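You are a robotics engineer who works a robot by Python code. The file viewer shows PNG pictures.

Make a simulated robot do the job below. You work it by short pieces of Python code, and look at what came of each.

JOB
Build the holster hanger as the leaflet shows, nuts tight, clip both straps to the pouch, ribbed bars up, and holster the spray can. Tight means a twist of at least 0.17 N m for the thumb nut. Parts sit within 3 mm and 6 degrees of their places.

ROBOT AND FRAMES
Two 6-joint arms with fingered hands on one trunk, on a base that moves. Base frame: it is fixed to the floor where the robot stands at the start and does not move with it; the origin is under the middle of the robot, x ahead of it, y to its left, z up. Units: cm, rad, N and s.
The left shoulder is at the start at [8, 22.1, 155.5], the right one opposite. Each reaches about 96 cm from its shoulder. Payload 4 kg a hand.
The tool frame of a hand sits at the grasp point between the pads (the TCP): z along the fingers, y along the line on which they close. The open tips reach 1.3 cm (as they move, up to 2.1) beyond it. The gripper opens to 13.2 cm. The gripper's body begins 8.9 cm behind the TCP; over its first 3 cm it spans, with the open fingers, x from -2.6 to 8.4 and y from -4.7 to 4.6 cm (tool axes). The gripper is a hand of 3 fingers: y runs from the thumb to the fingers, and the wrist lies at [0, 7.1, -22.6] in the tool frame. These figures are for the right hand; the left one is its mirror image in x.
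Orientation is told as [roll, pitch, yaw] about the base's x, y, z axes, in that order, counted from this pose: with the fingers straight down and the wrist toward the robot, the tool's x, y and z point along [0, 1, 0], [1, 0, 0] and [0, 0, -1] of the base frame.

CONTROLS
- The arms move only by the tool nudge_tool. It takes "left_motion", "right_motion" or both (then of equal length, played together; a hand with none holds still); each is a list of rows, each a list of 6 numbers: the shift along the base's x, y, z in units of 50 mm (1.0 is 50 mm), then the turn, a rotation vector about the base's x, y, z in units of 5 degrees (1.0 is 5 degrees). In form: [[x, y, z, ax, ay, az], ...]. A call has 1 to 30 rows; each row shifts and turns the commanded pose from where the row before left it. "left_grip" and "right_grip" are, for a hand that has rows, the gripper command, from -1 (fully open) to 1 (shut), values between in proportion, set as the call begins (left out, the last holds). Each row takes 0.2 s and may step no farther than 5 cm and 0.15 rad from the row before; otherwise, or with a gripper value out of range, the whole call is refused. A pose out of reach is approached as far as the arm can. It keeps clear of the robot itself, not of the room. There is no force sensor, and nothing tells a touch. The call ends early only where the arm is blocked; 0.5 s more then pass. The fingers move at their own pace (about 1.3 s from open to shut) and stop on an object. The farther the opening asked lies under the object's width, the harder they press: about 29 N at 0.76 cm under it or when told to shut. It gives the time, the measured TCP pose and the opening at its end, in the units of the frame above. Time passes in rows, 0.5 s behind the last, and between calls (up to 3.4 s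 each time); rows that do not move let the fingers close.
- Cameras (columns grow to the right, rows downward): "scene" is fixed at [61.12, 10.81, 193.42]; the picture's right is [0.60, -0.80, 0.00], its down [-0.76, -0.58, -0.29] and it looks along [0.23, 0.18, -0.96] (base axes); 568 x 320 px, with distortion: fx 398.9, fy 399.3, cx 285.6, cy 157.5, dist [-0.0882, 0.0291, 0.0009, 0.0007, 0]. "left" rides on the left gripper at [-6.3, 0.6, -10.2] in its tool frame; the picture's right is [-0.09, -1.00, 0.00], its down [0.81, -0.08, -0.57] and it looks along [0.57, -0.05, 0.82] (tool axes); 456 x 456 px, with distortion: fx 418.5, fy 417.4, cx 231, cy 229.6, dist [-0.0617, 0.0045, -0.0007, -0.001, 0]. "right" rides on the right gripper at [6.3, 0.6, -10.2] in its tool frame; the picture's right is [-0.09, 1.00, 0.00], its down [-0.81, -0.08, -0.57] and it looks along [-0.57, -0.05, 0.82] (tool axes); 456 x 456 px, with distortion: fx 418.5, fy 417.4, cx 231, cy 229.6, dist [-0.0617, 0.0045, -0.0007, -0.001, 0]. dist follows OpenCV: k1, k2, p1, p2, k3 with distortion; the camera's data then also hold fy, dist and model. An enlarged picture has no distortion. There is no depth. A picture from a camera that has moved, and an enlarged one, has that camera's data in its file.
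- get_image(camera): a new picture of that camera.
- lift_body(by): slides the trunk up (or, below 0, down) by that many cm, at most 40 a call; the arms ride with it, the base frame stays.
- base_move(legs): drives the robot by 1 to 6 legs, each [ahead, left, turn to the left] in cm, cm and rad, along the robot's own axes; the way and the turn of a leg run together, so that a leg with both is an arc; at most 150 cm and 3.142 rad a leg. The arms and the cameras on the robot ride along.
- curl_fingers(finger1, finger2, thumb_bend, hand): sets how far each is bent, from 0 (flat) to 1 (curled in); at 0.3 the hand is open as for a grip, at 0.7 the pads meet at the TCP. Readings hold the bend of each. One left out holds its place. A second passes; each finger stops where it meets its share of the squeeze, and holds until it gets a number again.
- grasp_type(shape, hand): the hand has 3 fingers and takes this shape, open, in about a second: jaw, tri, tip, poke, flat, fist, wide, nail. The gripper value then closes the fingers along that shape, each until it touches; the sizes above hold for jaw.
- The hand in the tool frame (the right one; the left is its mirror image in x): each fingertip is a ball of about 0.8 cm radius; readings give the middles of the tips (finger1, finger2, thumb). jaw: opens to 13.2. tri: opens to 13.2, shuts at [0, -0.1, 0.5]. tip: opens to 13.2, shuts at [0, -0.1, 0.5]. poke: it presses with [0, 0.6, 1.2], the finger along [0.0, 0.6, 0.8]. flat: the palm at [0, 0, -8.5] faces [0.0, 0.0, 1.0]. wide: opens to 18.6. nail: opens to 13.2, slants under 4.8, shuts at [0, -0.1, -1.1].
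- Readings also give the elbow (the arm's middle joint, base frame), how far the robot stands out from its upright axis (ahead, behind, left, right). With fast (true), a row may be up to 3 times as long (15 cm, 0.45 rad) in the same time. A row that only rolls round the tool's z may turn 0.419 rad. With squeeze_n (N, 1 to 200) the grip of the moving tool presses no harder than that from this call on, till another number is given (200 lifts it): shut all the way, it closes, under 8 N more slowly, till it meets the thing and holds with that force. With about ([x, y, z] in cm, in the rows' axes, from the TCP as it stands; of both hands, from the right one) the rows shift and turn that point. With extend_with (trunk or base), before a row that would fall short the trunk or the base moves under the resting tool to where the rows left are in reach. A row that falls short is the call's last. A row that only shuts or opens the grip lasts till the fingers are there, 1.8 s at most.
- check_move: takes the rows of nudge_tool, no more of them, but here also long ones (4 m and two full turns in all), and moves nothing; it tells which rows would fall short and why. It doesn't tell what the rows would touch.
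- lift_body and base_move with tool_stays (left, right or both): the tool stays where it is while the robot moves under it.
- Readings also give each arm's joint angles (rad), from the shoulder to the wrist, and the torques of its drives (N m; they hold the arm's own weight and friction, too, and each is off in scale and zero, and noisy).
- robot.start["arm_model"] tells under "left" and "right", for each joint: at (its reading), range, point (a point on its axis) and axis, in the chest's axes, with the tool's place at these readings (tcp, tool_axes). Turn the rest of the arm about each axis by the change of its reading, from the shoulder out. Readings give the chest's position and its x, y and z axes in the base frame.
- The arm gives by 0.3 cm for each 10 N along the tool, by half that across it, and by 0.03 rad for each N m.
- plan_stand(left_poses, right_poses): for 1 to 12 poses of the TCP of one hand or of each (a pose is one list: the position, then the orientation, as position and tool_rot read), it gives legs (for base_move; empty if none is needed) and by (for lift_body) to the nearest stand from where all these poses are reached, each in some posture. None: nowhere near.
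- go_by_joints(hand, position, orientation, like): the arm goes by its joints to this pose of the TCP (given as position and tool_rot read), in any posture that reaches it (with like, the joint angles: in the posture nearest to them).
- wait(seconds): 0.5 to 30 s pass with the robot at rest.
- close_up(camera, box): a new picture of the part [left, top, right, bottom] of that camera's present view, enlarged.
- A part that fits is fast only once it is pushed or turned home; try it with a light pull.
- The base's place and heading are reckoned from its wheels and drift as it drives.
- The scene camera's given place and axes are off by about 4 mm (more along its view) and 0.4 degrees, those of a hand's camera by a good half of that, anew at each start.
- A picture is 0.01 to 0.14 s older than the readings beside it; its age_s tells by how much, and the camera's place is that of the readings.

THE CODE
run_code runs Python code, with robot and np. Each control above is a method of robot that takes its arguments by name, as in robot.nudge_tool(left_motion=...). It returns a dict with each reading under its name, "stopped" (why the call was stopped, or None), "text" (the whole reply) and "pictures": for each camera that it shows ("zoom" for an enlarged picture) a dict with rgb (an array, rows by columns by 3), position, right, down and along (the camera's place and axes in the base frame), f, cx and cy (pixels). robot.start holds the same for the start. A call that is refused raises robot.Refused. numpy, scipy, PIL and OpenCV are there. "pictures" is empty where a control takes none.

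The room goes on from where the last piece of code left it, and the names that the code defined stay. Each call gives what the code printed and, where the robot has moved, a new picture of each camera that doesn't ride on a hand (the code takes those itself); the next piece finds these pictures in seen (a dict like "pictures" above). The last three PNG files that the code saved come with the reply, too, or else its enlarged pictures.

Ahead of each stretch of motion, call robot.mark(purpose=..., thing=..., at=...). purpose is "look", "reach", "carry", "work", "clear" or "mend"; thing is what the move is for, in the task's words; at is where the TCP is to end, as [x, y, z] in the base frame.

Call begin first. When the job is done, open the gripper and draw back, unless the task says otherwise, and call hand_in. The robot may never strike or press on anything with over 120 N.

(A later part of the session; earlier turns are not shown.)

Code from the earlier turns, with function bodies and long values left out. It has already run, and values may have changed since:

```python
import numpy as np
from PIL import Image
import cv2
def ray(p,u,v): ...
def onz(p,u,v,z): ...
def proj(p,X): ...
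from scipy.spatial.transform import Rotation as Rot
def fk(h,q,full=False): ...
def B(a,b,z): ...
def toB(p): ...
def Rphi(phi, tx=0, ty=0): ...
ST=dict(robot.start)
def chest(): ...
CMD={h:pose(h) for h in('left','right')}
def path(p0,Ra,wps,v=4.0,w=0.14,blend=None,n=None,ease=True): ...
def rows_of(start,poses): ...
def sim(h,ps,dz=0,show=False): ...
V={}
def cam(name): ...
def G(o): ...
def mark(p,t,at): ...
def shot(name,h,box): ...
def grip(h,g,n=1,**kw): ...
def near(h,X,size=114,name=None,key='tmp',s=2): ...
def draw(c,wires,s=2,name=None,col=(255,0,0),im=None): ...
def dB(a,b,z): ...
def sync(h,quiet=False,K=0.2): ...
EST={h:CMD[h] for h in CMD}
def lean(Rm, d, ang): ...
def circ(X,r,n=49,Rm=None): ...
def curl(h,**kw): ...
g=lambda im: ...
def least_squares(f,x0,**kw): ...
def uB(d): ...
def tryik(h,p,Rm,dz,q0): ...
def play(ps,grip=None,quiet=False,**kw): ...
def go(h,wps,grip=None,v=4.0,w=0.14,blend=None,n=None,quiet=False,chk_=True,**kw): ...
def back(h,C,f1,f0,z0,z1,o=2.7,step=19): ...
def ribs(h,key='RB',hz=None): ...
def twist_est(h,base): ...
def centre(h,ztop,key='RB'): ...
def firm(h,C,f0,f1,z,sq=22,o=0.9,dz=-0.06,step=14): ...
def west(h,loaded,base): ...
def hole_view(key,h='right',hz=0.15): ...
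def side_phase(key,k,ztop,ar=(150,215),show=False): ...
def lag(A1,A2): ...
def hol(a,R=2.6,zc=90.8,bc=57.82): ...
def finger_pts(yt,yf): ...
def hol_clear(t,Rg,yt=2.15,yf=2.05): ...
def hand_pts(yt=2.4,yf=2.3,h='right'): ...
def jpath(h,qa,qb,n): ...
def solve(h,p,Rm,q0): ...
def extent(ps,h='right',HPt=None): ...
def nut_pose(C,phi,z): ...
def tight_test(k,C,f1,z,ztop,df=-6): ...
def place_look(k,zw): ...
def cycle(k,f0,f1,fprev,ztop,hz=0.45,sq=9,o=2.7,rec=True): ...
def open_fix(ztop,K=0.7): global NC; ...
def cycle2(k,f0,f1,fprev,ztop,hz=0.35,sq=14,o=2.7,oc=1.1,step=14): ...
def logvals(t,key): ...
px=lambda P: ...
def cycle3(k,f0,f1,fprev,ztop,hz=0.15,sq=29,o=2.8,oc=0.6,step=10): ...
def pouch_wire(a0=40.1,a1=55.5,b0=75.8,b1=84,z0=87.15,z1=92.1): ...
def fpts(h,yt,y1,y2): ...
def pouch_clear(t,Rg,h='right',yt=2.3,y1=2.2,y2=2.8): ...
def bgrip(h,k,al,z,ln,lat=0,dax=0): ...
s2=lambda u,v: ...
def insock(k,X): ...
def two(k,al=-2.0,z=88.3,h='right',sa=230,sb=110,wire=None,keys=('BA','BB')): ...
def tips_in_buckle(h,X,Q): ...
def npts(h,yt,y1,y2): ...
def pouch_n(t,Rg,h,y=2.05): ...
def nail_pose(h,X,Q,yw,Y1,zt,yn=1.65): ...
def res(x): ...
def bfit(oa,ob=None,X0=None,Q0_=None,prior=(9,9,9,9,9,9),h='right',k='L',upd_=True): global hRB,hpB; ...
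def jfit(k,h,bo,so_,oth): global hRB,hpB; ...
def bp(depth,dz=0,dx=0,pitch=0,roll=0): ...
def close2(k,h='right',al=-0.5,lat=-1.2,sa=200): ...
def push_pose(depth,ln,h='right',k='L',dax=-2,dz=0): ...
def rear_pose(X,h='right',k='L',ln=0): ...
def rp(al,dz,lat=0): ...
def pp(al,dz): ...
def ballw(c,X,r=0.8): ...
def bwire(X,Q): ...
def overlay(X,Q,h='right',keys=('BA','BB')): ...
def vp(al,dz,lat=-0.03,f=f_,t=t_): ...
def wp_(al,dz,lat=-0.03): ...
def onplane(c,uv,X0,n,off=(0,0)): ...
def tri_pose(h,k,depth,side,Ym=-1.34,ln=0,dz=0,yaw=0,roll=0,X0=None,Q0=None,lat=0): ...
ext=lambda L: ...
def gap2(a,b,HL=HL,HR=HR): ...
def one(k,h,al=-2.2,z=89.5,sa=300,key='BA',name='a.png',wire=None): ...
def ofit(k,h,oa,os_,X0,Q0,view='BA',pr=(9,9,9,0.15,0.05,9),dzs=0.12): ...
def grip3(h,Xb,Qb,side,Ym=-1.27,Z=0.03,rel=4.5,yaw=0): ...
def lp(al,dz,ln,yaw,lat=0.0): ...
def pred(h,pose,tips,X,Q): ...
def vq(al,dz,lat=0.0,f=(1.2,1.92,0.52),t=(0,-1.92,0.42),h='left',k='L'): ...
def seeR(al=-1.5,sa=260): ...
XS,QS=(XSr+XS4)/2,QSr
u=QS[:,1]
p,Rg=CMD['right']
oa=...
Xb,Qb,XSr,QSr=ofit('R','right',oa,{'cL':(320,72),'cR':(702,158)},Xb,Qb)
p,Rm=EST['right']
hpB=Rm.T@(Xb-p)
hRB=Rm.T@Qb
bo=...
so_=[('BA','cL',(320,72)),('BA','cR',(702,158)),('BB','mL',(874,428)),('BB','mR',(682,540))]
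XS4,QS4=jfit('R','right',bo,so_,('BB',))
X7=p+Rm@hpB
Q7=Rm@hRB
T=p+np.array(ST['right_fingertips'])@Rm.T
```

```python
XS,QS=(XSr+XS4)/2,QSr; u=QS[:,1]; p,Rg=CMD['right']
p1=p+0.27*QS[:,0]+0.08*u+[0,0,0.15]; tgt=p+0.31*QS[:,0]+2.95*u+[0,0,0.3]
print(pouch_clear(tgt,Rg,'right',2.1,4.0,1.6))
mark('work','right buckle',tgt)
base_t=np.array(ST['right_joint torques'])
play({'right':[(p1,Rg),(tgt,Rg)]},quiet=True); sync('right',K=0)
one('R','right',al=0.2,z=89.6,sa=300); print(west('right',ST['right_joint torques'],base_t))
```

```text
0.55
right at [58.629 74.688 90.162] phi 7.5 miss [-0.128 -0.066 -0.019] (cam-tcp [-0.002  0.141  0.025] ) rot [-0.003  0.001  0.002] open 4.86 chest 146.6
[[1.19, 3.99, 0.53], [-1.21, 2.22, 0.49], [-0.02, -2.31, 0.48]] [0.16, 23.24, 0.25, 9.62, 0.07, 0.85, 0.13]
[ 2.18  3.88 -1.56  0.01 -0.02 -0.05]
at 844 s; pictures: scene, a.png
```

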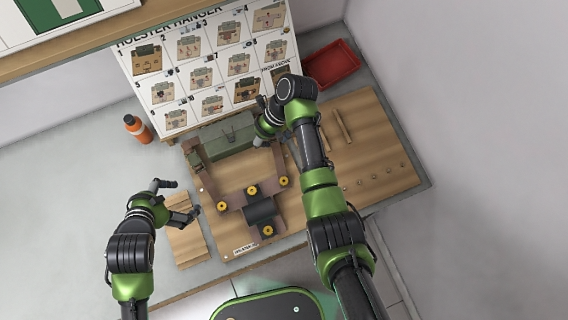

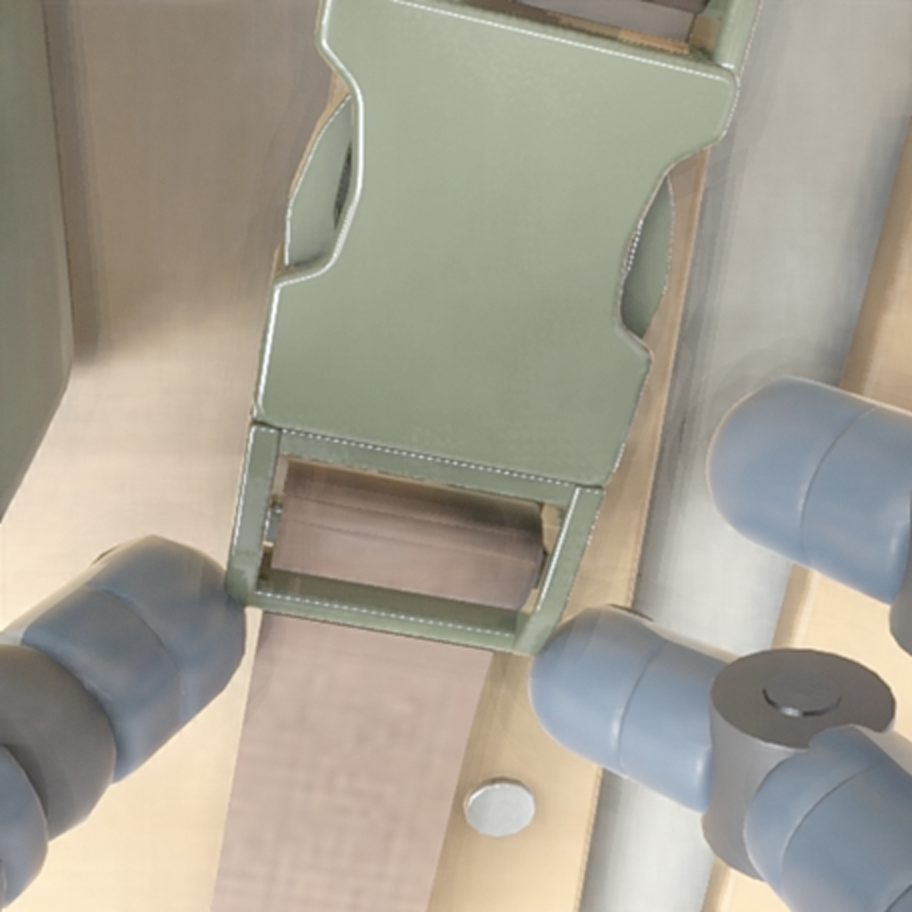

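```python
print([k for k in V])
shot('CAN','scene',[100,95,190,165]); c=cam('CAN'); print(c['rgb'].shape,c['f']); c['rgb']=g(c['rgb']); draw(c,[],s=2,name='a.png')
shot('SH','scene',[0,0,320,180]); c=cam('SH'); c['rgb']=g(c['rgb']); draw(c,[],s=2,name='b.png');
```

```text
['L1', 'R1', 'S1', 'S2', 'REF', 'R2', 'tmp', 'H1', 'H1L', 'H2', 'H2L', 'H3', 'H3L', 'H4', 'H4L', 'H5', 'H6', 'H7', 'H8', 'H8L', 'H9', 'H10', 'H11', 'H12', 'H13', 'H13L', 'H14', 'H14L', 'H15', 'H16', 'H17', 'H18', 'H19', 'H19L', 'H20', 'H20L', 'H21', 'H22', 'H23', 'H24', 'H24L', 'H25', 'H25L', 'H26', 'H26L', 'Ls', 'tL0', 'tL1', 'tL2', 'tL3', 'tS0', 'tS1', 'tS2', 'tS3', 'rr', 'pA0', 'pA1', 'pA2', 'Rp', 'pL0', 'pL1', 'pL2', 'pR0', 'pL3', 'pS0', 'pS1', 'pS2', 'pS3', 'tmp2', 'H30', 'H31', 'H32', 'H33', 'H34', 'H35', 'L2', 'R3', 'S3', 'pB0', 'pB1', 'pB2', 'hL0', 'hL1', 'hS0', 'hS1', 'hR0', 'hR1', 'L0', 'N1', 'R5', 'L5', 'L6', 'R6', 'R7', 'R7o', 'L7', 'R8', 'R8o', 'R9', 'Tright', 'Tleft', 'BK1', 'BK2', 'BK3', 'BK4', 'BK5', 'BK6', 'BK7', 'BK8', 'BK9', 'BK10', 'L8', 'L9', 'R10', 'R11', 'L10', 'pR1', 'pR2', 'W1', 'W2', 'W3', 'W4', 'N2', 'N3', 'N4', 'N5', 'SV1', 'SV2', 'SV3', 'N6', 'SV4', 'SV5', 'SV6', 'N7', 'SV7', 'SV10', 'SV11', 'SV12', 'TY', 'RB', 'SV13', 'RB0', 'SV14', 'RB1', 'SV15', 'HL', 'SL1', 'SL2', 'SL3', 'SL4', 'SL5', 'SV0', 'SL6', 'SL7', 'SL8', 'SC1', 'SC2', 'SC3', 'SC4', 'SX', 'SC8', 'BR0', 'BA', 'BB', 'T1', 'T2', 'CA', 'CB', 'RA']
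(319, 568, 3) 1781.7
at 844 s; pictures: a.png, b.png
```

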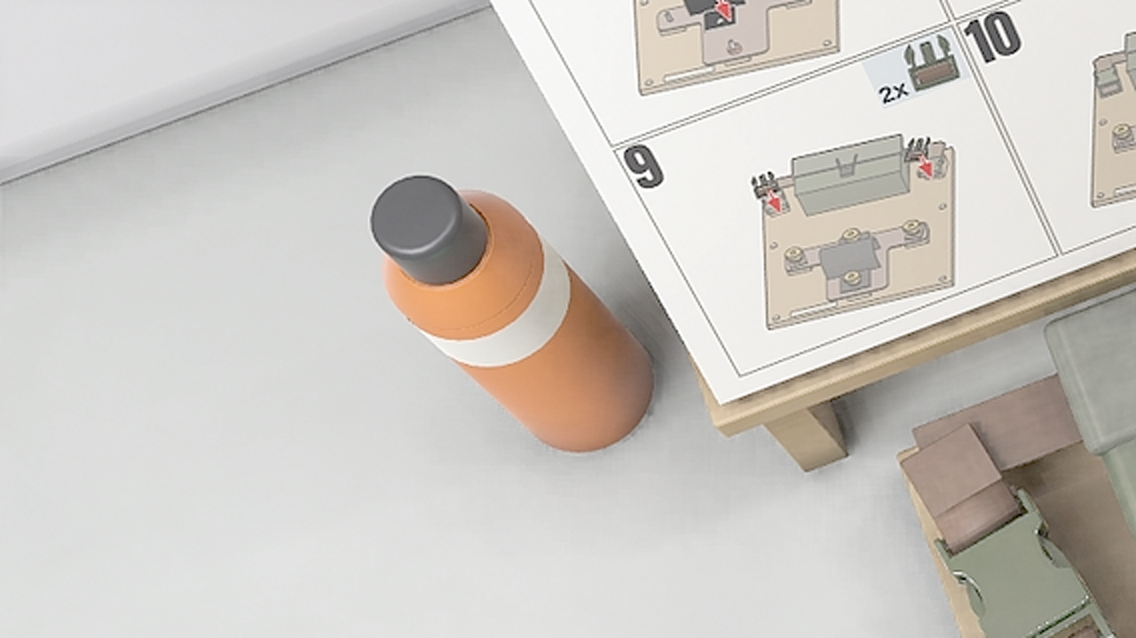

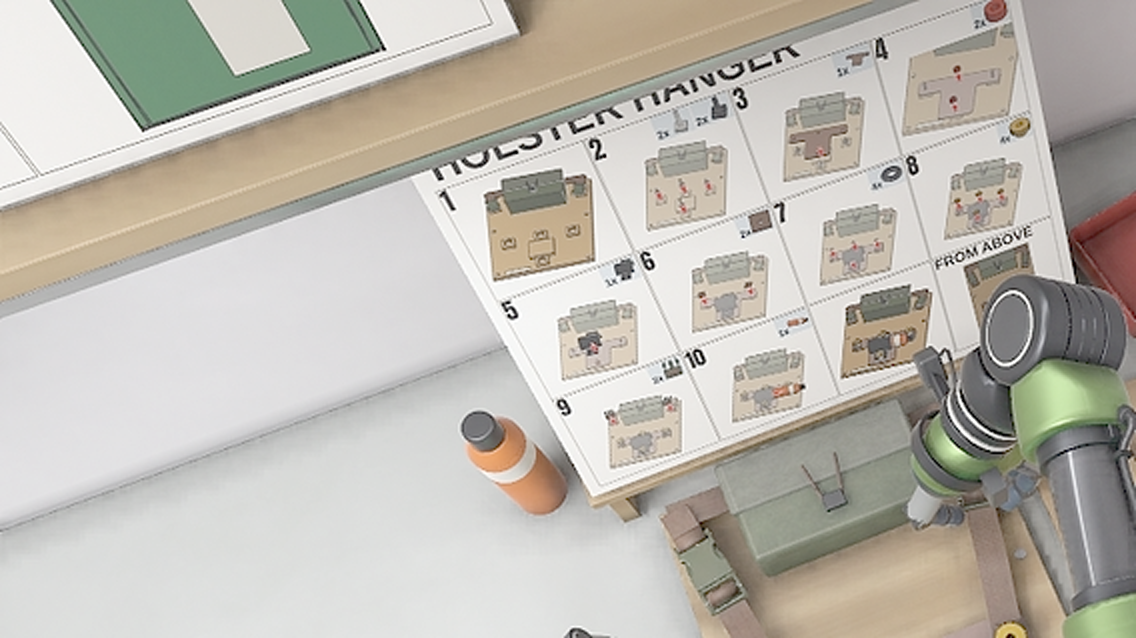

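```python
c=cam('CAN')
def rad(x,z,pts): return [np.linalg.norm((onz(c,*s2(*q),z)-B(x[0],x[1],z))[:2]) for q in pts]
bot=[(540,440),(560,451),(582,454),(610,446),(635,428),(651,400),(654,380)]; sil=[(410,322),(470,378),(535,438),(545,240),(600,303),(645,355)]
capt=[(371,220),(417,176),(385,187),(445,186),(378,240)]; capb=[(410,278),(440,286),(475,268),(487,240)]; bt=[(440,340),(470,342),(510,322),(540,280),(544,250)]; bb=[(460,363),(490,366),(530,352),(565,315),(570,285)]; csil=[(385,252),(402,270),(462,197),(478,215)]
def sild(x,pts):
    o=[]
    for q in pts:
        C,d=ray(c,*s2(*q)); n=np.cross(d,[0,0,1.]); n/=np.linalg.norm(n); o.append(abs((B(x[0],x[1],0)-C)@n))
    return np.array(o)
def r_(x): return np.r_[np.array(rad(x,85.98,bot))-x[2],sild(x,sil)-x[2],sild(x,csil)-x[3],np.array(rad(x,x[4],capt))-x[3],np.array(rad(x,x[5],capb))-x[3],np.array(rad(x,x[6],bt))-x[2],np.array(rad(x,x[7],bb))-x[2]]
so=least_squares(r_,[26,91,2.1,1.2,99,97,95,94]); print(so.x.round(2),so.fun.round(2)); xc=so.x
c2=cam('SH')
print('wall',toB(onz(c2,*s2(0,533),85.9)),toB(onz(c2,*s2(495,350),85.9)))
print('stand corner',[toB(onz(c,*s2(722,404),z)) for z in(88,89,90)],'ledge',toB(onz(c,*s2(724,437),88)),'foot',toB(onz(c,*s2(806,472),85.9)))
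for z in(120,130,140,150): print('shelf edge',z,toB(onz(c2,*s2(0,318),z)),toB(onz(c2,*s2(412,180),z)))
draw(dict(c,rgb=g(c['rgb'])),[circ(B(xc[0],xc[1],z),r) for z,r in((85.9,xc[2]),(xc[4],xc[3]),(xc[5],xc[3]),(xc[6],xc[2]),(xc[7],xc[2]))],s=2,name='a.png')
ims=[cv2.resize(g(V[k]['rgb']),(456,456)) for k in('L0','L1','R1','L2')]; Image.fromarray(np.vstack([np.hstack(ims[:2]),np.hstack(ims[2:])])).save('b.png')
```

```text
[ 25.16  90.98   2.19   1.27 100.2   98.17  96.15  93.99] [-0.05 -0.    0.02 -0.01 -0.   -0.01  0.01  0.01  0.01  0.    0.03 -0.03 -0.09 -0.01  0.03  0.05  0.03 -0.04 -0.01  0.06 -0.07 -0.09  0.04  0.01 -0.02  0.01
  0.05  0.05 -0.06 -0.04  0.06  0.04 -0.02 -0.06  0.04  0.05]
wall [-17.936 104.975  85.9  ] [ 25.192 105.276  85.9  ]
stand corner [array([29.387, 87.868, 88.   ]), array([29.557, 87.412, 89.   ]), array([29.726, 86.956, 90.   ])] ledge [29.115 86.796 88.   ] foot [30.805 85.6   85.9  ]
shelf edge 120 [  5.221  98.056 120.   ] [ 30.683  97.765 120.   ]
shelf edge 130 [ 10.939  90.126 130.   ] [ 32.937  89.874 130.   ]
shelf edge 140 [ 16.657  82.196 140.   ] [ 35.191  81.984 140.   ]
shelf edge 150 [ 22.375  74.266 150.   ] [ 37.445  74.094 150.   ]
at 844 s; pictures: a.png, b.png
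```

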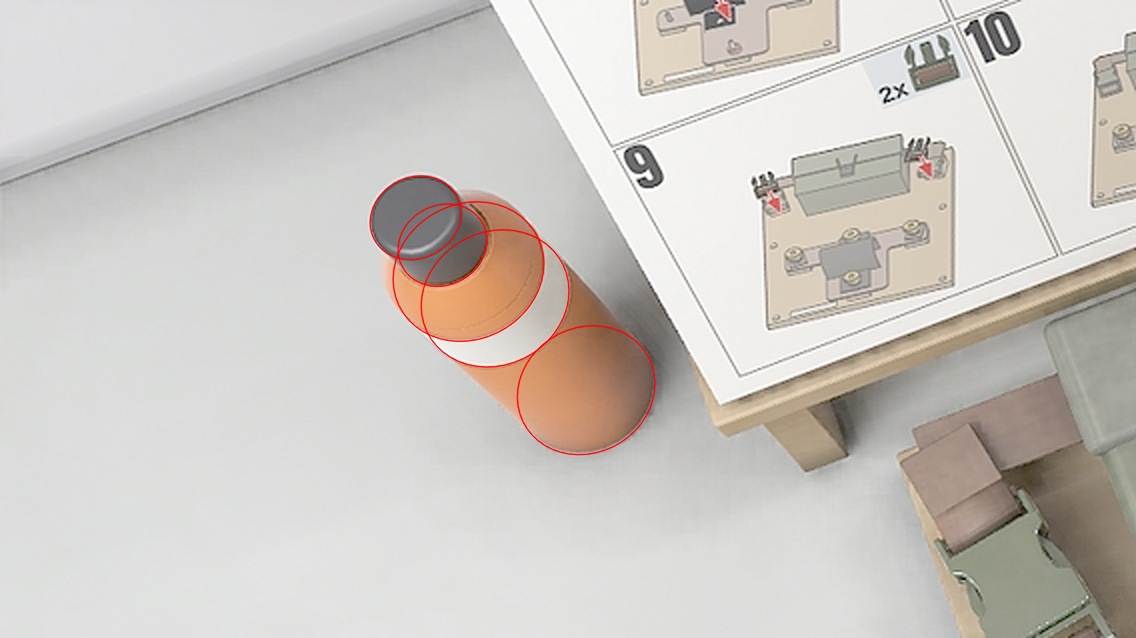

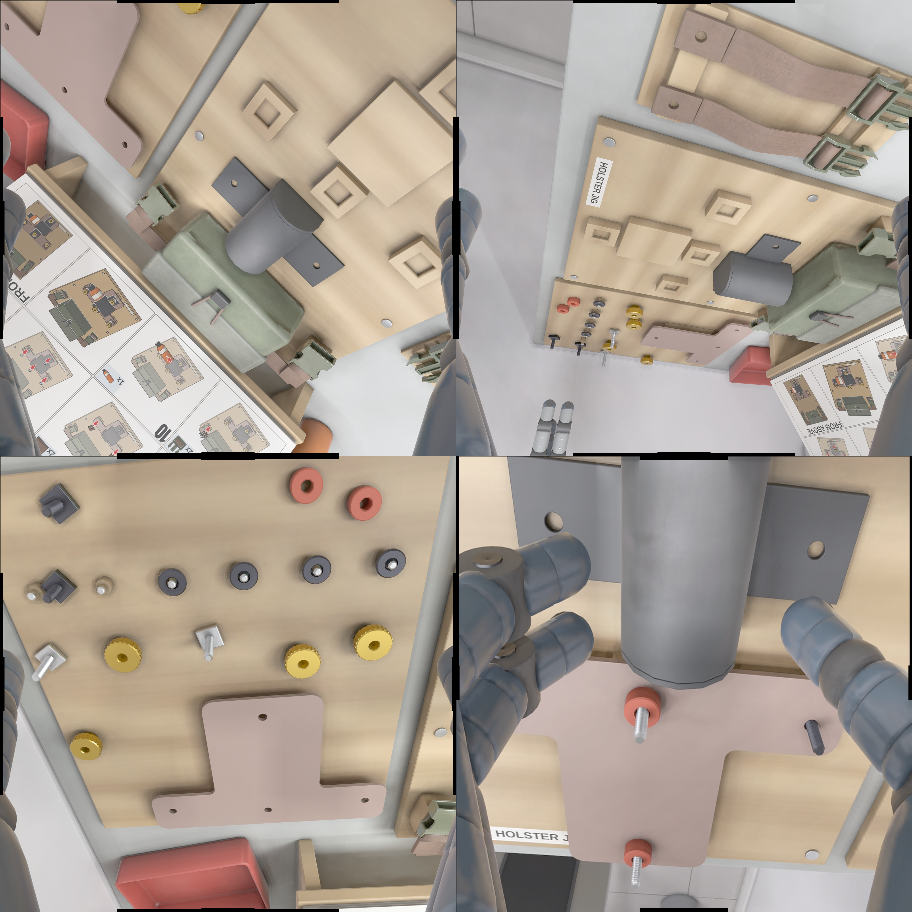

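```python
def can_grasp(C,az=25,lam=25):
    z=uB(az)*np.cos(np.radians(lam))-np.array([0,0,1.])*np.sin(np.radians(lam)); y=uB(az-90); Rg=np.c_[np.cross(y,z),y,z]
    return C-Rg@np.array([0,-0.05,0.45]),Rg
SG=9.75; CC=B(25.16,90.98,85.9+SG); tC,RC=can_grasp(CC)
cb=RC.T@(B(25.16,90.98,85.9)-tC); cu=RC.T@np.array([0,0,1.])      # can's bottom centre and axis in the tool frame
def can_pose(a,b=57.82,z=90.82,roll=12,pitch=0,yaw=0):
    ax=uB(yaw)*np.cos(np.radians(pitch))+np.array([0,0,np.sin(np.radians(pitch))])
    y=np.array([0,1.,0]); y=y-cu*(y@cu); y/=np.linalg.norm(y); Y=Rot.from_rotvec(ax*np.radians(roll)).as_matrix()@uB(yaw-90)
    Rg=np.c_[ax,Y,np.cross(ax,Y)]@np.c_[cu,y,np.cross(cu,y)].T
    return B(a,b,z)-Rg@cb,Rg
ql=np.array(ST['left_joint angles']); print(ql)
for nm,ps_ in(('pre',(tC-8*RC[:,2],RC)),('grasp',(tC,RC)),('mouth',can_pose(52.6)),('home',can_pose(43.95))):
    q,e=tryik('left',*ps_,0,ql); print(nm,toB(ps_[0]),toB(ps_[1][:,2]),q,e); 
    x,Rx,P,A=fk('left',q,True); cp,cR=chest(); print('   elbow',toB(cp+cR@P[2]),'wrist',toB(cp+cR@P[4]))
qr=np.array(ST['right_joint angles'])
for nm,ps_ in(('view',(B(72,59,102),Rphi(-80))),('rest',(B(82,30,108),Rphi(-95))),('rest2',(B(80,24,108),Rphi(-100)))):
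    q,e=tryik('right',*ps_,0,qr); x,Rx,P,A=fk('right',q,True); print(nm,q,e,'elbow',toB(cp+cR@P[2]),'wrist',toB(cp+cR@P[4]),extent([ps_]))
```

```text
[-0.208 -0.168  0.     2.114 -0.124 -1.031 -2.236]
pre [18.24  87.698 99.221] [ 0.821  0.383 -0.423] [ 0.35  0.25  0.    1.35  0.95 -0.66 -2.9 ] 0.0
   elbow [  8.374  38.697 111.267] wrist [  2.605  72.506 108.527]
grasp [24.812 90.762 95.84 ] [ 0.821  0.383 -0.423] [ 0.21  0.34  0.    1.13  1.02 -0.46 -2.97] 0.0
   elbow [ 10.087  42.002 112.581] wrist [  9.111  75.64  105.42 ]
mouth [62.54  57.686 91.209] [-0.423  0.188 -0.887] [-1.07  0.96  0.    0.19 -0.99 -1.4  -1.7 ] 3.61
   elbow [ 41.783  36.237 128.263] wrist [ 69.94   45.595 110.845]
home [53.89  57.686 91.209] [-0.423  0.188 -0.887] [-1.02  0.56  0.    0.91 -0.99 -1.54 -1.99] 0.0
   elbow [ 32.125  34.279 116.899] wrist [ 63.491  46.451 109.702]
view [ 0.33  0.11  0.    2.01  0.42 -1.55  2.57] 0.0 elbow [ 57.853  24.856 109.772] wrist [ 73.083  51.995 124.445] a 67.2..80.7 b 46.0..65.1 zmin 100.7
rest [ 1.21 -0.07  0.    2.43  0.75 -2.01  2.29] 0.08 elbow [ 55.135  18.184 108.942] wrist [ 81.478  22.932 130.557] a 75.4..90.5 b 16.9..36.2 zmin 106.7
rest2 [ 1.43 -0.15  0.    2.51  0.81 -2.01  2.22] 2.06 elbow [ 52.139  18.051 108.969] wrist [ 78.893  16.934 130.573] a 72.8..88.6 b 11.0..30.1 zmin 106.7
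at 844 s; pictures: none, as the robot has not moved
```

```python
for az in(25,35,42):
    t_,R_=can_grasp(CC,az); print(az,tryik('left',t_-8*R_[:,2],R_,0,ql),tryik('left',t_,R_,0,ql),tryik('left',t_+[0,0,3],R_,0,ql))
for dz in(-6,-9,-12):
    print(dz,tryik('left',*can_pose(52.8),dz,ql),tryik('left',*can_pose(43.9),dz,ql))
for nm,ps_ in(('rest',(B(84,33,108),Rphi(-90))),('rest',(B(83,36,112),lean(Rphi(-90),200,15))),('rest',(B(84,38,116),lean(Rphi(-90),215,25))),('rest',(B(80,48,125),lean(Rphi(-85),230,40)))):
    q,e=tryik('right',*ps_,0,qr); x,Rx,P,A=fk('right',q,True); print(nm,q,e,'elbow',toB(cp+cR@P[2]),'wrist',toB(cp+cR@P[4]),extent([ps_]))
q,e=tryik('left',*can_pose(52.8),-9,ql); x,Rx,P,A=fk('left',q,True); print([toB(cp+cR@x_-[0,0,9]).round(1) for x_ in P])
print(ST['trunk travel left (down, up)'],ST['stands out'])
```

```text
25 (array([ 0.35,  0.25,  0.  ,  1.35,  0.95, -0.66, -2.9 ]), np.float64(0.0)) (array([ 0.21,  0.34,  0.  ,  1.13,  1.02, -0.46, -2.97]), np.float64(0.0)) (array([ 0.21,  0.33,  0.  ,  1.24,  0.87, -0.52, -2.81]), np.float64(0.0))
35 (array([ 0.28,  0.14,  0.  ,  1.5 ,  0.64, -0.51, -2.55]), np.float64(0.0)) (array([ 0.15,  0.26,  0.  ,  1.24,  0.57, -0.32, -2.47]), np.float64(0.0)) (array([ 0.15,  0.25,  0.  ,  1.34,  0.45, -0.4 , -2.34]), np.float64(0.0))
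42 (array([ 0.22,  0.07,  0.  ,  1.58,  0.29, -0.44, -2.17]), np.float64(0.0)) (array([ 0.1 ,  0.22,  0.  ,  1.29,  0.02, -0.28, -1.89]), np.float64(0.0)) (array([ 0.1 ,  0.21,  0.  ,  1.4 ,  0.02, -0.37, -1.88]), np.float64(0.0))
-6 (array([-1.07,  0.99,  0.  ,  0.29, -1.  , -1.47, -1.8 ]), np.float64(0.0)) (array([-1.02,  0.53,  0.  ,  1.13, -1.  , -1.64, -2.15]), np.float64(0.0))
-9 (array([-1.07,  0.88,  0.  ,  0.59, -0.99, -1.58, -1.97]), np.float64(0.0)) (array([-1.02,  0.53,  0.  ,  1.22, -1.  , -1.69, -2.23]), np.float64(0.01))
-12 (array([-1.07,  0.86,  0.  ,  0.73, -0.99, -1.64, -2.06]), np.float64(0.0)) (array([-1.02,  0.54,  0.  ,  1.29, -1.01, -1.73, -2.29]), np.float64(0.01))
rest [ 1.13  0.01  0.    2.34  0.75 -2.01  2.28] 0.03 elbow [ 58.021  19.047 109.158] wrist [ 84.105  25.94  130.507] a 78.0..92.4 b 19.9..39.2 zmin 106.7
rest [ 1.02 -0.08  0.    2.54  0.67 -1.84  2.24] 0.0 elbow [ 54.724  18.26  108.933] wrist [ 77.553  27.065 133.12 ] a 71.6..89.0 b 20.9..41.9 zmin 110.2
rest [ 1.06 -0.07  0.    2.57  0.77 -1.73  2.22] 1.47 elbow [ 55.091  18.353 108.943] wrist [ 77.323  25.916 134.087] a 70.5..88.9 b 19.6..43.3 zmin 113.7
rest [ 0.77  0.02  0.    2.57  0.71 -1.56  2.37] 5.94 elbow [ 57.692  20.615 109.204] wrist [ 74.903  32.848 136.368] a 66.0..84.3 b 24.7..52.0 zmin 122.2
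[array([ 10.6,  25.8, 148. ]), array([ 10.5,  25.9, 137.6]), array([ 40.3,  35.7, 116.7]), array([ 50.3,  39.1, 111.8]), array([ 72.2,  46.3, 109.5]), array([ 70. ,  51.8, 105.7])]
[-71.9, 12.1] [73.3, 29.0, 30.6, 29.3]
at 844 s; pictures: none, as the robot has not moved
```

```python
tC,RC=can_grasp(CC,38); cb=RC.T@(B(25.16,90.98,85.9)-tC); cu=RC.T@np.array([0,0,1.])
pre=tC-7.5*RC[:,2]
p,Rg=CMD['right']; pl,Rl0=CMD['left']
psr=[(p-0.25*u,Rg)]*2+path(p-0.25*u,Rg,[(p-0.8*u+[0,0,2.5],Rg,1.8),(p+dB(2.5,-3,7.5),Rphi(-8),3.0),(B(72,59,102),Rphi(-80))],v=3.5,w=0.145)
Rmid=Rot.from_matrix(np.array([Rl0,RC])).mean().as_matrix()
psl=path(pl,Rl0,[(B(20.5,77,101),Rmid),(pre+dB(-0.3,-1.2,0.4),RC),(pre,RC,1.5)],v=2.6,w=0.1)
n=max(len(psl),len(psr)); psl,psr=ext(psl),ext(psr)
HLo=hand_pts(4.6,4.6,'left'); cl=min(np.min(np.linalg.norm((a_+HLo[:,:3]@b_.T-CC)[:,:2],axis=1)-HLo[:,3]-2.19) for a_,b_ in psl)
print(n,'can clearance',round(cl,1),extent(psl,'left',HLo),extent(psr[4:]),sim('left',psl),sim('right',psr),[pouch_clear(a_,b_,'right',3.7,3.7,3.7) for a_,b_ in psr[:5]])
ck=robot.check_move(left_motion=rows_of(CMD['left'],psl),right_motion=rows_of(CMD['right'],psr))['text']; print(ck[:200])
if ck.startswith('every row') and cl>1:
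    mark('reach','spray can',tC)
    play({'left':psl,'right':psr},{'right':G(6.0),'left':G(7.4)},quiet=True); sync('left'); sync('right')
    near('left',CC,456,key='CL'); near('right',B(51.6,57.8,90.5),120,key='HM')
    for key,nm in(('CL','a.png'),('HM','b.png')):
        c=cam(key); c['rgb']=g(c['rgb']); draw(c,[circ(B(xc[0],xc[1],z),r) for z,r in((85.9,xc[2]),(xc[4],xc[3]),(xc[6],xc[2]),(xc[7],xc[2]))] if key=='CL' else [],s=2,name=nm)
```

```text
sim left rows 16 worst 0.00 margin 0.27 jump 0.10 q [ 0.247  0.116  0.     1.526  0.499 -0.46  -2.391]
sim right rows 16 worst 0.01 margin 0.16 jump 0.14 q [ 0.333  0.114  0.     2.009  0.42  -1.552  2.57 ]
16 can clearance 4.8 a 1.6..34.6 b 49.2..91.6 zmin 95.2 a 53.2..80.7 b 46.0..81.6 zmin 93.2 True True [0.92, 0.92, 1.07, 1.56, 3.07]
every row is in reach
left fingertips at the last pose, as now bent (base frame): [[59.5, 62.3, 97.7], [60.6, 62.5, 99.8], [58.6, 70.4, 98.8]]
right fingertips at the last pose, as now bent (base fram
left at [19.512 86.503 99.013] phi -51.8 miss [-0.007 -0.01   0.014] (cam-tcp [ 0.026 -0.071 -0.073] ) rot [-0.001  0.001  0.003] open 7.41 chest 146.6
right at [ 72.005  59.014 102.026] phi -80.0 miss [0.027 0.068 0.128] (cam-tcp [ 0.057 -0.021 -0.024] ) rot [ 0.001  0.005 -0.001] open 6.0 chest 146.6
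at 848 s; pictures: scene, a.png, b.png
```

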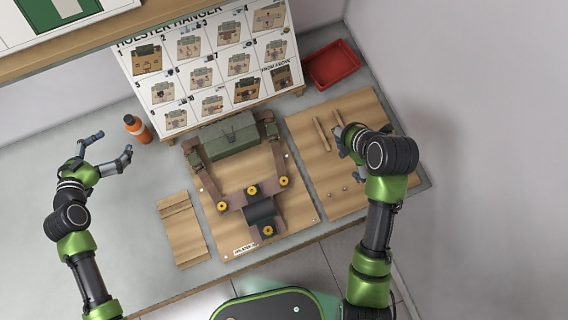

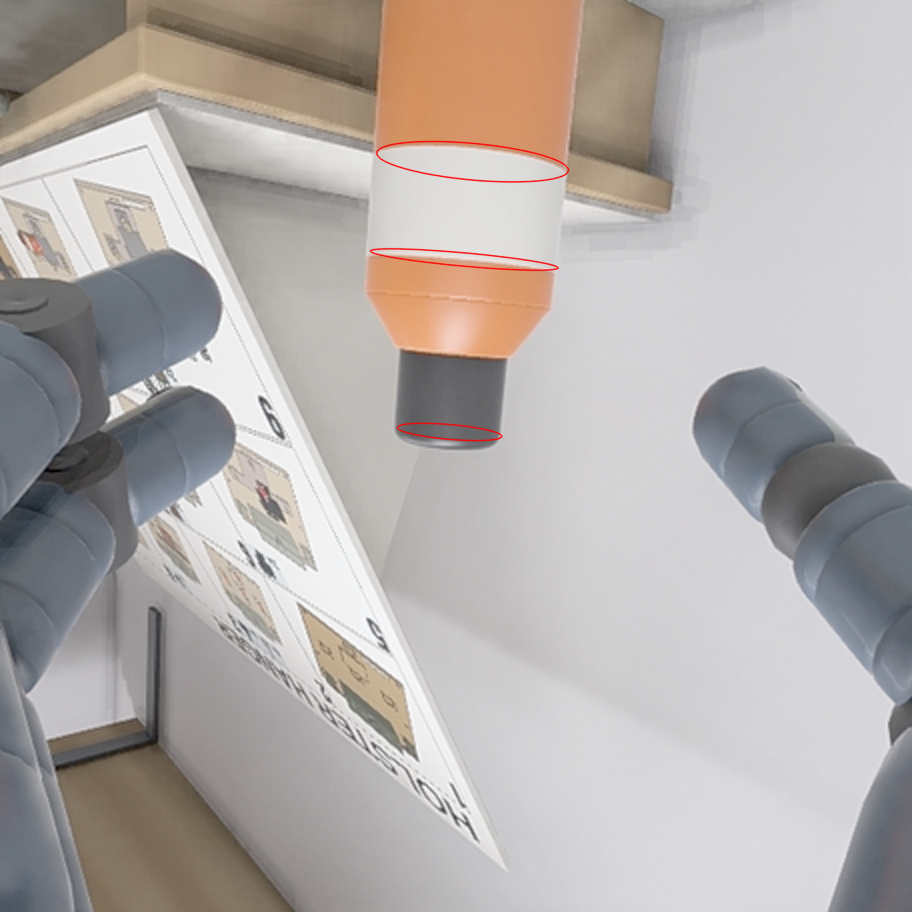

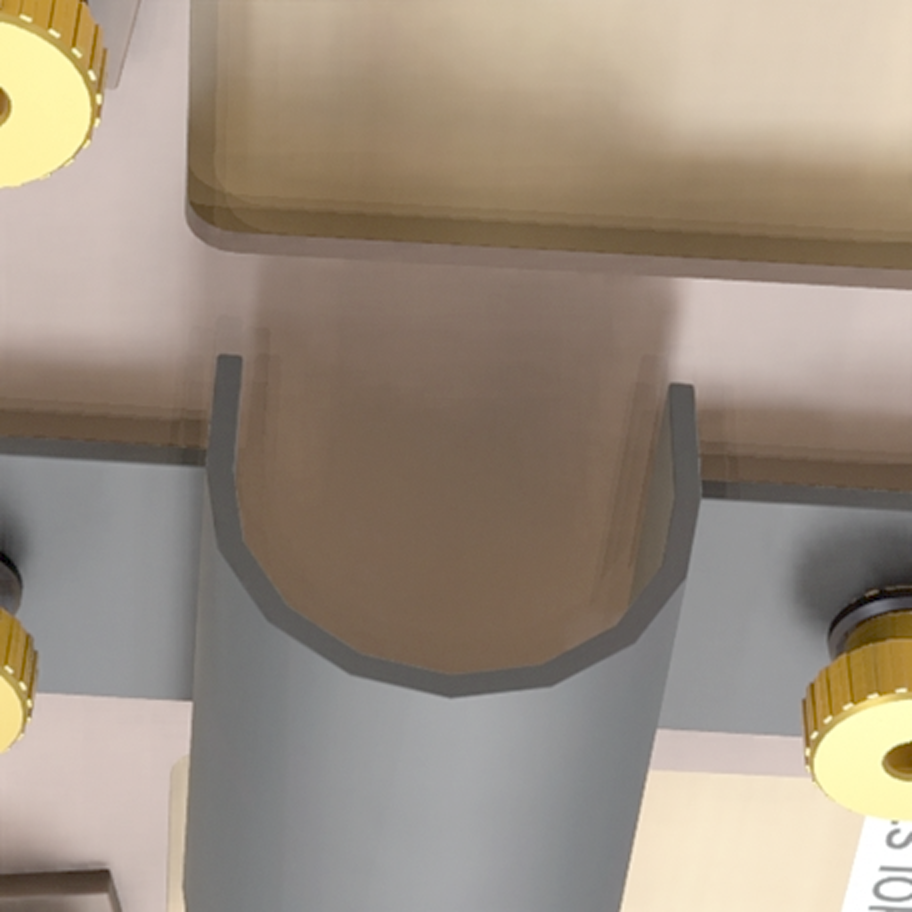

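```python
cH=cam('HM'); ea=dB(1,0,0)
inner=[(242,355),(234,472),(243,540),(289,608),(362,654),(453,675),(546,664),(623,619),(668,556),(676,487),(669,383)]; outer=[(217,354),(206,472),(217,548),(267,621),(350,674),(451,698),(552,686),(636,640),(688,573),(702,490),(694,384)]
for nm,L in(('in',inner),('out',outer)):
    print(nm,[toB(onplane(cH,q,B(51.62,0,0),ea))[1:].round(2).tolist() for q in L])
print('plate edge',[toB(onz(cH,*s2(*q),88.47)).round(2) for q in((250,254),(600,273),(900,289))],'flange',[toB(onz(cH,*s2(*q),89.45)).round(2) for q in((100,460),(800,503),(100,696),(750,733))])
shot('SM','scene',[222,178,312,240]); cS=cam('SM'); cS['rgb']=g(cS['rgb']); draw(cS,[],s=2,name='b.png')
cL=cam('CL')
def silL(x,pts,c):
    o=[]
    for q in pts:
        C,d=ray(c,*s2(*q)); n=np.cross(d,[0,0,1.]); n/=np.linalg.norm(n); o.append(abs((B(x[0],x[1],0)-C)@n))
    return np.array(o)
sl=[(383,5),(375,130),(367,280),(585,5),(572,140),(553,295)]
so=least_squares(lambda x:np.r_[silL(x,sl,cL)-x[2],(sild(x,sil)-x[2])*0.5,(np.array(rad(x,85.98,bot))-x[2])*0.3],[25.16,90.98,2.19]) if (c:=cam('CAN')) else None; print(so.x.round(2),so.fun.round(2))
for nm,q in(('band low',(474,144)),('band top',(465,256)),('shoulder',(460,300)),('neck',(455,355)),('cap top',(448,448))):
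    C,d=ray(cL,*s2(*q)); r=2.19 if nm[0] in 'bs' else 1.3; w=(C-B(so.x[0],so.x[1],0))[:2]; dd=d[:2]; t_=(-w@dd-np.sqrt((w@dd)**2-(dd@dd)*(w@w-r*r)))/(dd@dd); print(nm,round((C+d*t_)[2]-85.9,2))
```

```text
in [[60.22, 89.3], [60.19, 90.88], [60.04, 91.73], [59.51, 92.53], [58.75, 93.03], [57.84, 93.22], [56.9, 93.03], [56.11, 92.45], [55.61, 91.65], [55.49, 90.76], [55.5, 89.36]]
out [[60.49, 89.3], [60.49, 90.9], [60.3, 91.85], [59.73, 92.7], [58.86, 93.26], [57.85, 93.48], [56.84, 93.29], [55.98, 92.7], [55.41, 91.85], [55.21, 90.78], [55.23, 89.35]]
plate edge [array([52.33, 60.21, 88.47]), array([52.34, 56.32, 88.47]), array([52.35, 52.96, 88.47])] flange [array([49.91, 61.75, 89.45]), array([49.81, 53.81, 89.45]), array([45.52, 61.73, 89.45]), array([45.44, 53.83, 89.45])]
[25.15 90.95  2.2 ] [ 0.03  0.02 -0.02  0.01  0.04 -0.02 -0.01 -0.   -0.01  0.02 -0.01 -0.04 -0.02 -0.01 -0.01 -0.02 -0.01 -0.01 -0.  ]
band low 8.11
band top 10.32
shoulder 11.22
neck 12.41
cap top 14.51
at 848 s; pictures: b.png
```

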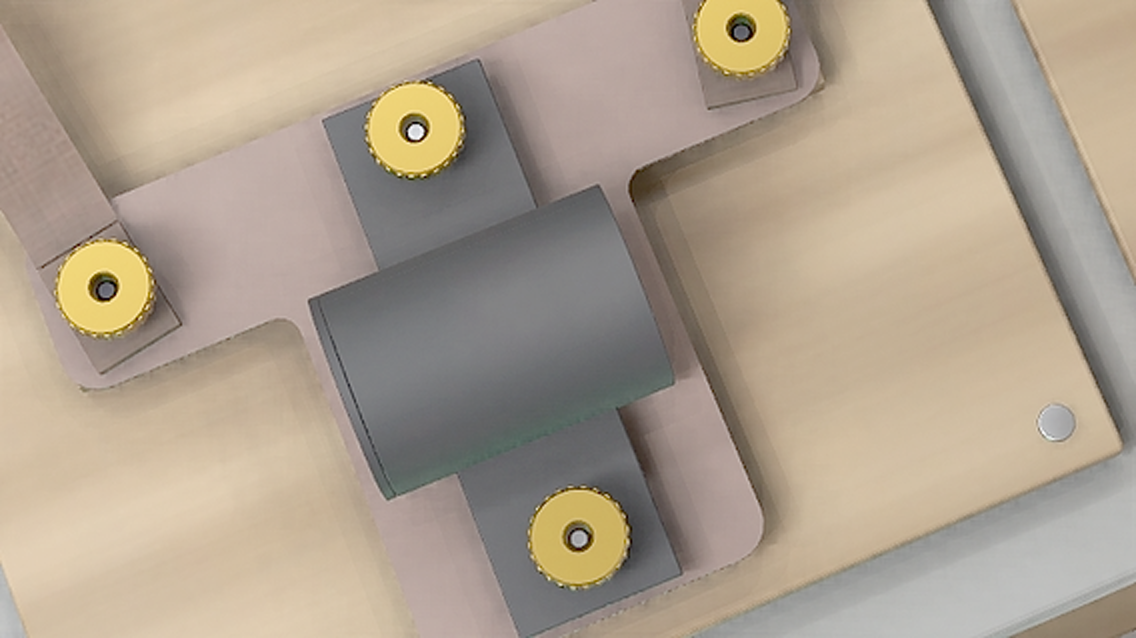

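```python
print([toB(onz(cS,*s2(*q),z)).round(2) for q,z in(((598,185),91.4),((309,300),91.4),((674,384),90.4),((389,498),90.4))])
SG=9.9; CB0=B(25.15,90.95,85.9); tC,RC=can_grasp(CB0+[0,0,SG],38); cb=RC.T@(CB0-tC); cu=RC.T@np.array([0,0,1.])
REST=(B(81.5,36,111),lean(Rphi(-86),205,12))
pl,Rl0=CMD['left']; pr,Rr0=CMD['right']
psl=path(pl,Rl0,[(tC-1.5*RC[:,2],RC,1.3),(tC,RC,0.7)],blend=1.0); psr=path(pr,Rr0,[REST],v=3.6,w=0.1)
n=max(len(psl),len(psr)); psl,psr=ext(psl),ext(psr); print(n,extent(psl,'left',HLo),extent(psr),sim('left',psl),sim('right',psr))
ck=robot.check_move(left_motion=rows_of(CMD['left'],psl),right_motion=rows_of(CMD['right'],psr))['text']; print(ck[:100])
if ck.startswith('every row'):
    mark('reach','spray can',tC)
    play({'left':psl,'right':psr},{'left':G(6.4)},quiet=True); sync('left'); sync('right')
    near('left',CC,456,key='CL'); c=cam('CL'); c['rgb']=g(c['rgb']); p,Rm=EST['left']; T=p+np.array(ST['left_fingertips'])@Rm.T
    print(((T-CB0)@np.c_[uB(38),uB(-52),[0,0,1]]).round(2).tolist())
    draw(c,[circ(CB0+[0,0,z],r) for z,r in((8.11,2.2),(10.32,2.2),(11.22,2.2),(14.4,1.27))]+[ballw(c,x) for x in T],s=2,name='a.png')
```

```text
[array([51.54, 60.22, 91.4 ]), array([43.71, 60.3 , 91.4 ]), array([51.44, 54.94, 90.4 ]), array([43.75, 55.05, 90.4 ])]
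sim left rows 9 worst 0.00 margin 0.62 jump 0.04 q [ 0.127  0.244  0.     1.271  0.356 -0.294 -2.238]
sim right rows 9 worst 0.01 margin -0.16 jump 0.11 q [ 1.025 -0.09   0.     2.527  0.718 -1.891  2.223]
9 a 2.2..29.3 b 62.6..95.8 zmin 92.1 a 67.5..88.2 b 21.0..64.1 zmin 101.1 True True
every row is in reach
left fingertips at the last pose, as now bent (base frame): [[66.2, 62.9, 94.7
left at [24.847 90.662 95.977] phi -51.9 miss [-0.062  0.015 -0.064] (cam-tcp [ 0.121 -0.11  -0.028] ) rot [-0.001  0.001  0.002] open 6.35 chest 146.55
right at [ 81.519  35.996 111.016] phi -85.7 miss [ 0.093 -0.02   0.081] (cam-tcp [ 0.141  0.311 -0.058] ) rot [-0.001 -0.002 -0.002] open 6.0 chest 146.55
[[-0.46, 3.96, 8.8], [0.59, 4.06, 10.97], [-0.11, -4.07, 9.9]]
at 850 s; pictures: scene, a.png
```

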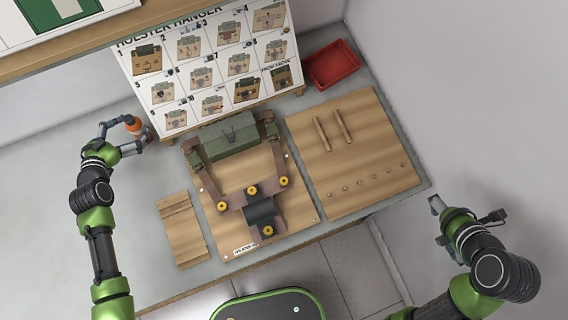

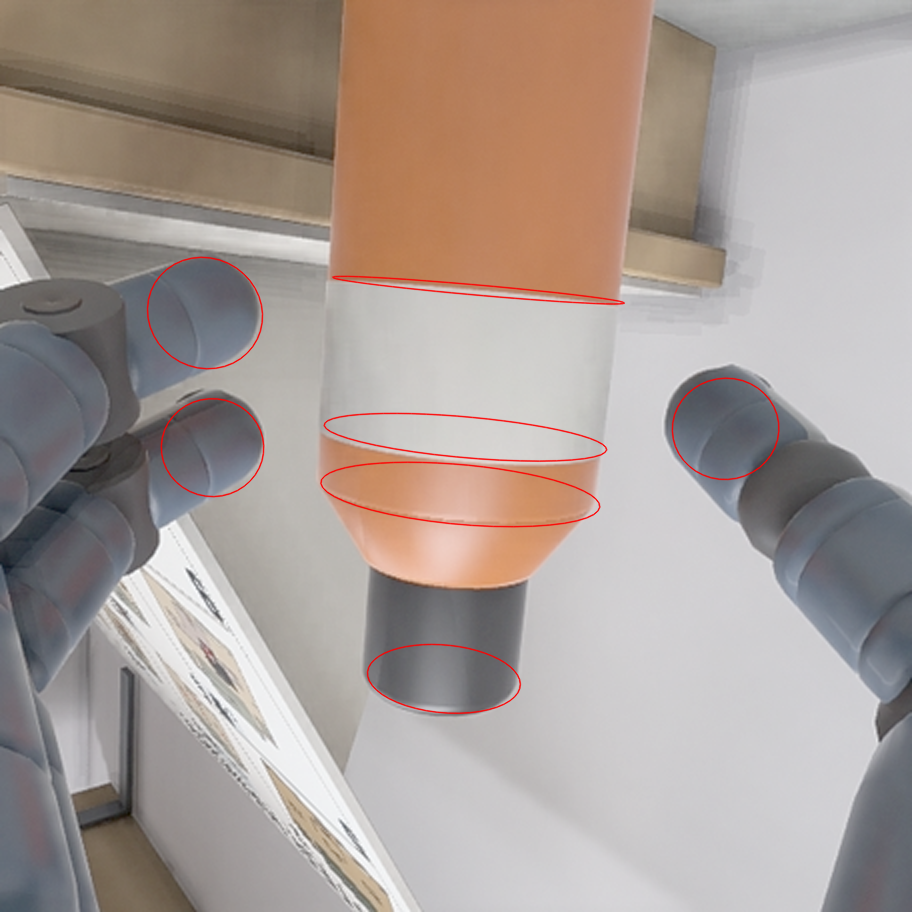

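```python
p,Rg=CMD['left']
grip('left',G(3.5),2,squeeze_n=25)
mark('carry','spray can',can_pose(43.95)[0])
go('left',[(p+[0,0,1.2],Rg,0.8),(p+[0,0,3.0]-1.5*uB(50),Rg)],v=1.5,blend=0.5)
def can_edges(c,Xb_,ax,ss,R=2.2,w=14):
    """silhouette points of the can near the predicted ones"""
    im=c['rgb'].astype(float); out=[]
    for s_ in ss:
        X=Xb_+ax*s_; d=X-c['position']; dp=d-ax*(d@ax); D=np.linalg.norm(dp); e=np.cross(ax,dp/D)
        for sg in(-1,1):
            P=X-dp/D*R*R/D+sg*e*R*np.sqrt(1-R*R/D/D); q=proj(c,P); t_=proj(c,P+ax*0.1)-q; nrm=np.array([-t_[1],t_[0]])/np.linalg.norm(t_)
            if nrm@(q-proj(c,X))<0: nrm=-nrm
            k=np.arange(-w,w+.01,0.25); pts=q+k[:,None]*nrm
            if pts.min()<1 or pts[:,0].max()>im.shape[1]-2 or pts[:,1].max()>im.shape[0]-2: continue
            v=sum(cv2.remap(im.astype(np.float32),(pts[:,0:1]+j*t_[0]/np.linalg.norm(t_)).astype(np.float32),(pts[:,1:2]+j*t_[1]/np.linalg.norm(t_)).astype(np.float32),cv2.INTER_LINEAR)[:,0] for j in(-2,-1,0,1,2))/5
            f=(v[:,0]-v[:,1])/(v.sum(1)+1); gr=f[:-6]-f[6:]; i=int(np.argmax(gr))
            if gr[i]>0.03: out.append(q+(k[i+3])*nrm)
    return np.array(out)
def can_fit(obs,Xb_,ax,pr=(1,0.2),R=2.2):
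    e1=np.cross(ax,[0.3,0.2,0.9]); e1/=np.linalg.norm(e1); e2=np.cross(ax,e1); M=Xb_+ax*SG
    def mk(x): a_=ax+x[2]*e1+x[3]*e2; a_/=np.linalg.norm(a_); return M+x[0]*e1+x[1]*e2,a_
    def r_(x):
        m,a_=mk(x); o=[]
        for c,pts,sg in obs:
            for q in pts:
                C,d=ray(c,*q); n=np.cross(d,a_); n/=np.linalg.norm(n); o.append((abs((m-C)@n)-R)/sg)
        return np.r_[o,x[:2]/pr[0],x[2:]/pr[1]]
    so=least_squares(r_,np.zeros(4),loss='soft_l1'); m,a_=mk(so.x); print('n',len(so.fun)-4,'rms',np.sqrt(np.mean(so.fun[:-4]**2)).round(2)); return m-a_*SG,a_
near('left',CC,456,key='CL'); c=cam('CL'); p,Rm=EST['left']; X0_,a0=p+Rm@cb,Rm@cu
E=can_edges(c,X0_,a0,np.r_[np.arange(4.2,7.9,0.2),10.6,10.8,11.0]); X1_,a1=can_fit([(c,E,0.02)],X0_,a0)
print('shift at grip',toB(X1_+a1*SG-X0_-a0*SG),'axis',toB(a1),ST['left_fingertips'])
c['rgb']=g(c['rgb']); im=draw(c,[circ(X1_+a1*z,r) for z,r in((8.11,2.2),(10.32,2.2),(11.22,2.2),(14.4,1.27))],s=2)
for q in E: cv2.circle(im,tuple(np.round(q*2+.5).astype(int)),2,(0,255,0),-1)
Image.fromarray(im).save('a.png')
```

```text
open 4.04 bend [0.58, 0.59, 0.58] tips [[-1.11, 2.86, 0.55], [1.17, 2.72, 0.54], [-0.02, -2.72, 0.29]]
left at [23.893 89.509 98.98 ] phi -52.0 miss [ 0.051 -0.023  0.014] (cam-tcp [ 0.092 -0.009 -0.038] ) rot [-0.002  0.002  0.001] open 4.04 chest 146.55
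n 43 rms 0.5
shift at grip [ 0.066 -0.134  0.   ] axis [-0.05  -0.056  0.997] [[-1.23, 2.79, 0.53], [1.17, 2.72, 0.54], [-0.02, -2.72, 0.29]]
at 853 s; pictures: scene, a.png
```

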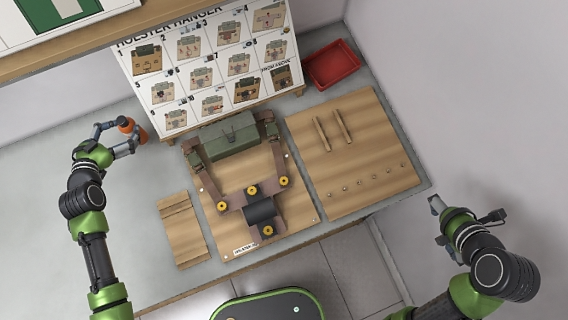

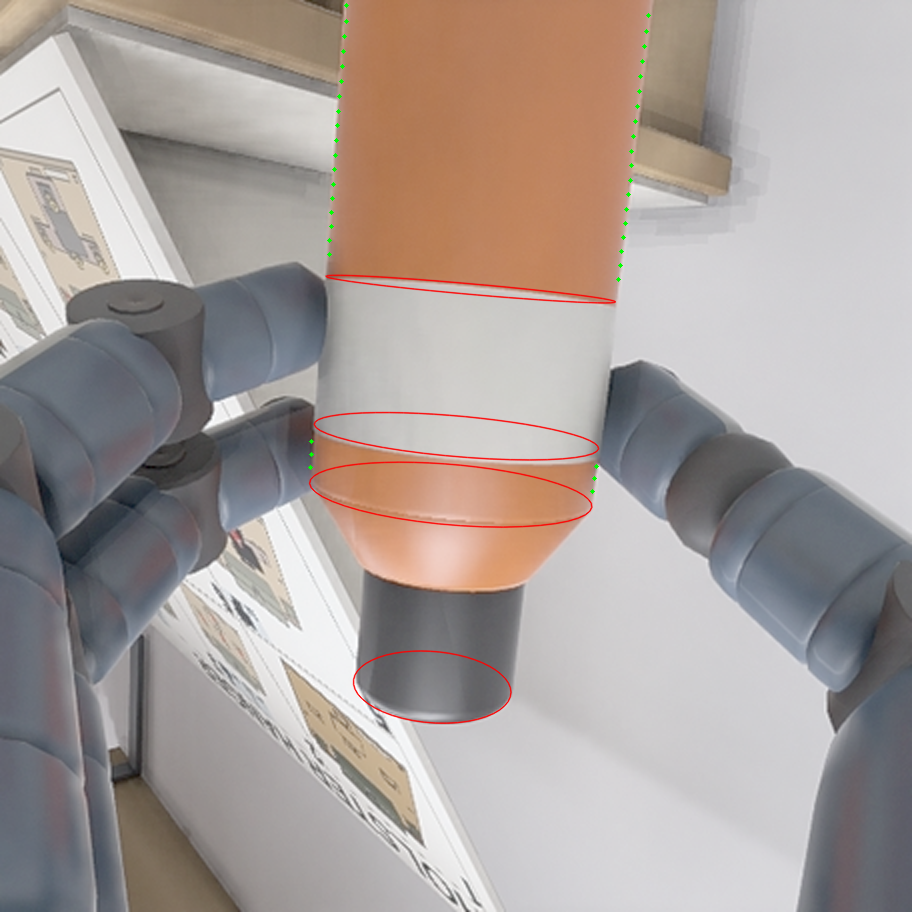

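```python
p,Rg=CMD['left']; th,Rh_=can_pose(54.0,z=101.9)
sl_=lambda f:Rot.from_rotvec(Rot.from_matrix(Rh_@Rg.T).as_rotvec()*f).as_matrix()@Rg
wps=[(B(23.5,82,103),sl_(0.08)),(B(31,70,106),sl_(0.35)),(B(48,61,105.5),sl_(0.75)),(th,Rh_)]
ps=path(p,Rg,wps,v=3.6,w=0.1,blend=2.0)
def can_pts(a_,b_): return np.array([toB(a_+b_@(cb+cu*s_)) for s_ in np.linspace(0,14.5,8)])
for a_,b_ in ps[::2]:
    P=can_pts(a_,b_); print(P[0].round(1),P[-1].round(1),round(gap2((a_,b_),CMD['right'],HLo,HLo*[-1,1,1,1]),1))
print(len(ps),sim('left',ps)); print(robot.check_move(left_motion=rows_of(CMD['left'],ps))['text'][:200])
```

```text
[24.  88.9 89.4] [ 24.2  88.9 103.9] 65.2
[23.  83.3 92.1] [ 24.6  83.7 106.6] 61.8
[23.8 77.3 94.3] [ 27.7  78.1 108.2] 56.6
[25.4 71.7 96.3] [ 32.   72.8 109.2] 50.2
[28.2 67.6 97.8] [ 37.1  69.  109.1] 42.6
[32.  64.8 98.9] [ 42.9  66.2 108.3] 34.4
[ 36.   62.2 100.3] [ 48.6  63.4 107.4] 26.0
[ 41.   60.1 101.4] [ 54.7  61.  106.1] 17.4
[ 47.3  58.9 101.6] [ 61.6  59.4 104. ] 8.7
[ 53.   58.  101.9] [ 67.5  58.  102.2] 2.4
sim left rows 20 worst 0.01 margin 0.20 jump 0.29 q [-1.072  0.952  0.     0.52  -0.987 -1.583 -1.961]
20 True
every row is in reach
left fingertips at the last pose, as now bent (base frame): [[81.5, 17.8, 101.8], [83.5, 17.0, 100.8], [85.1, 22.0, 102.6]]
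at 853 s; pictures: scene
```

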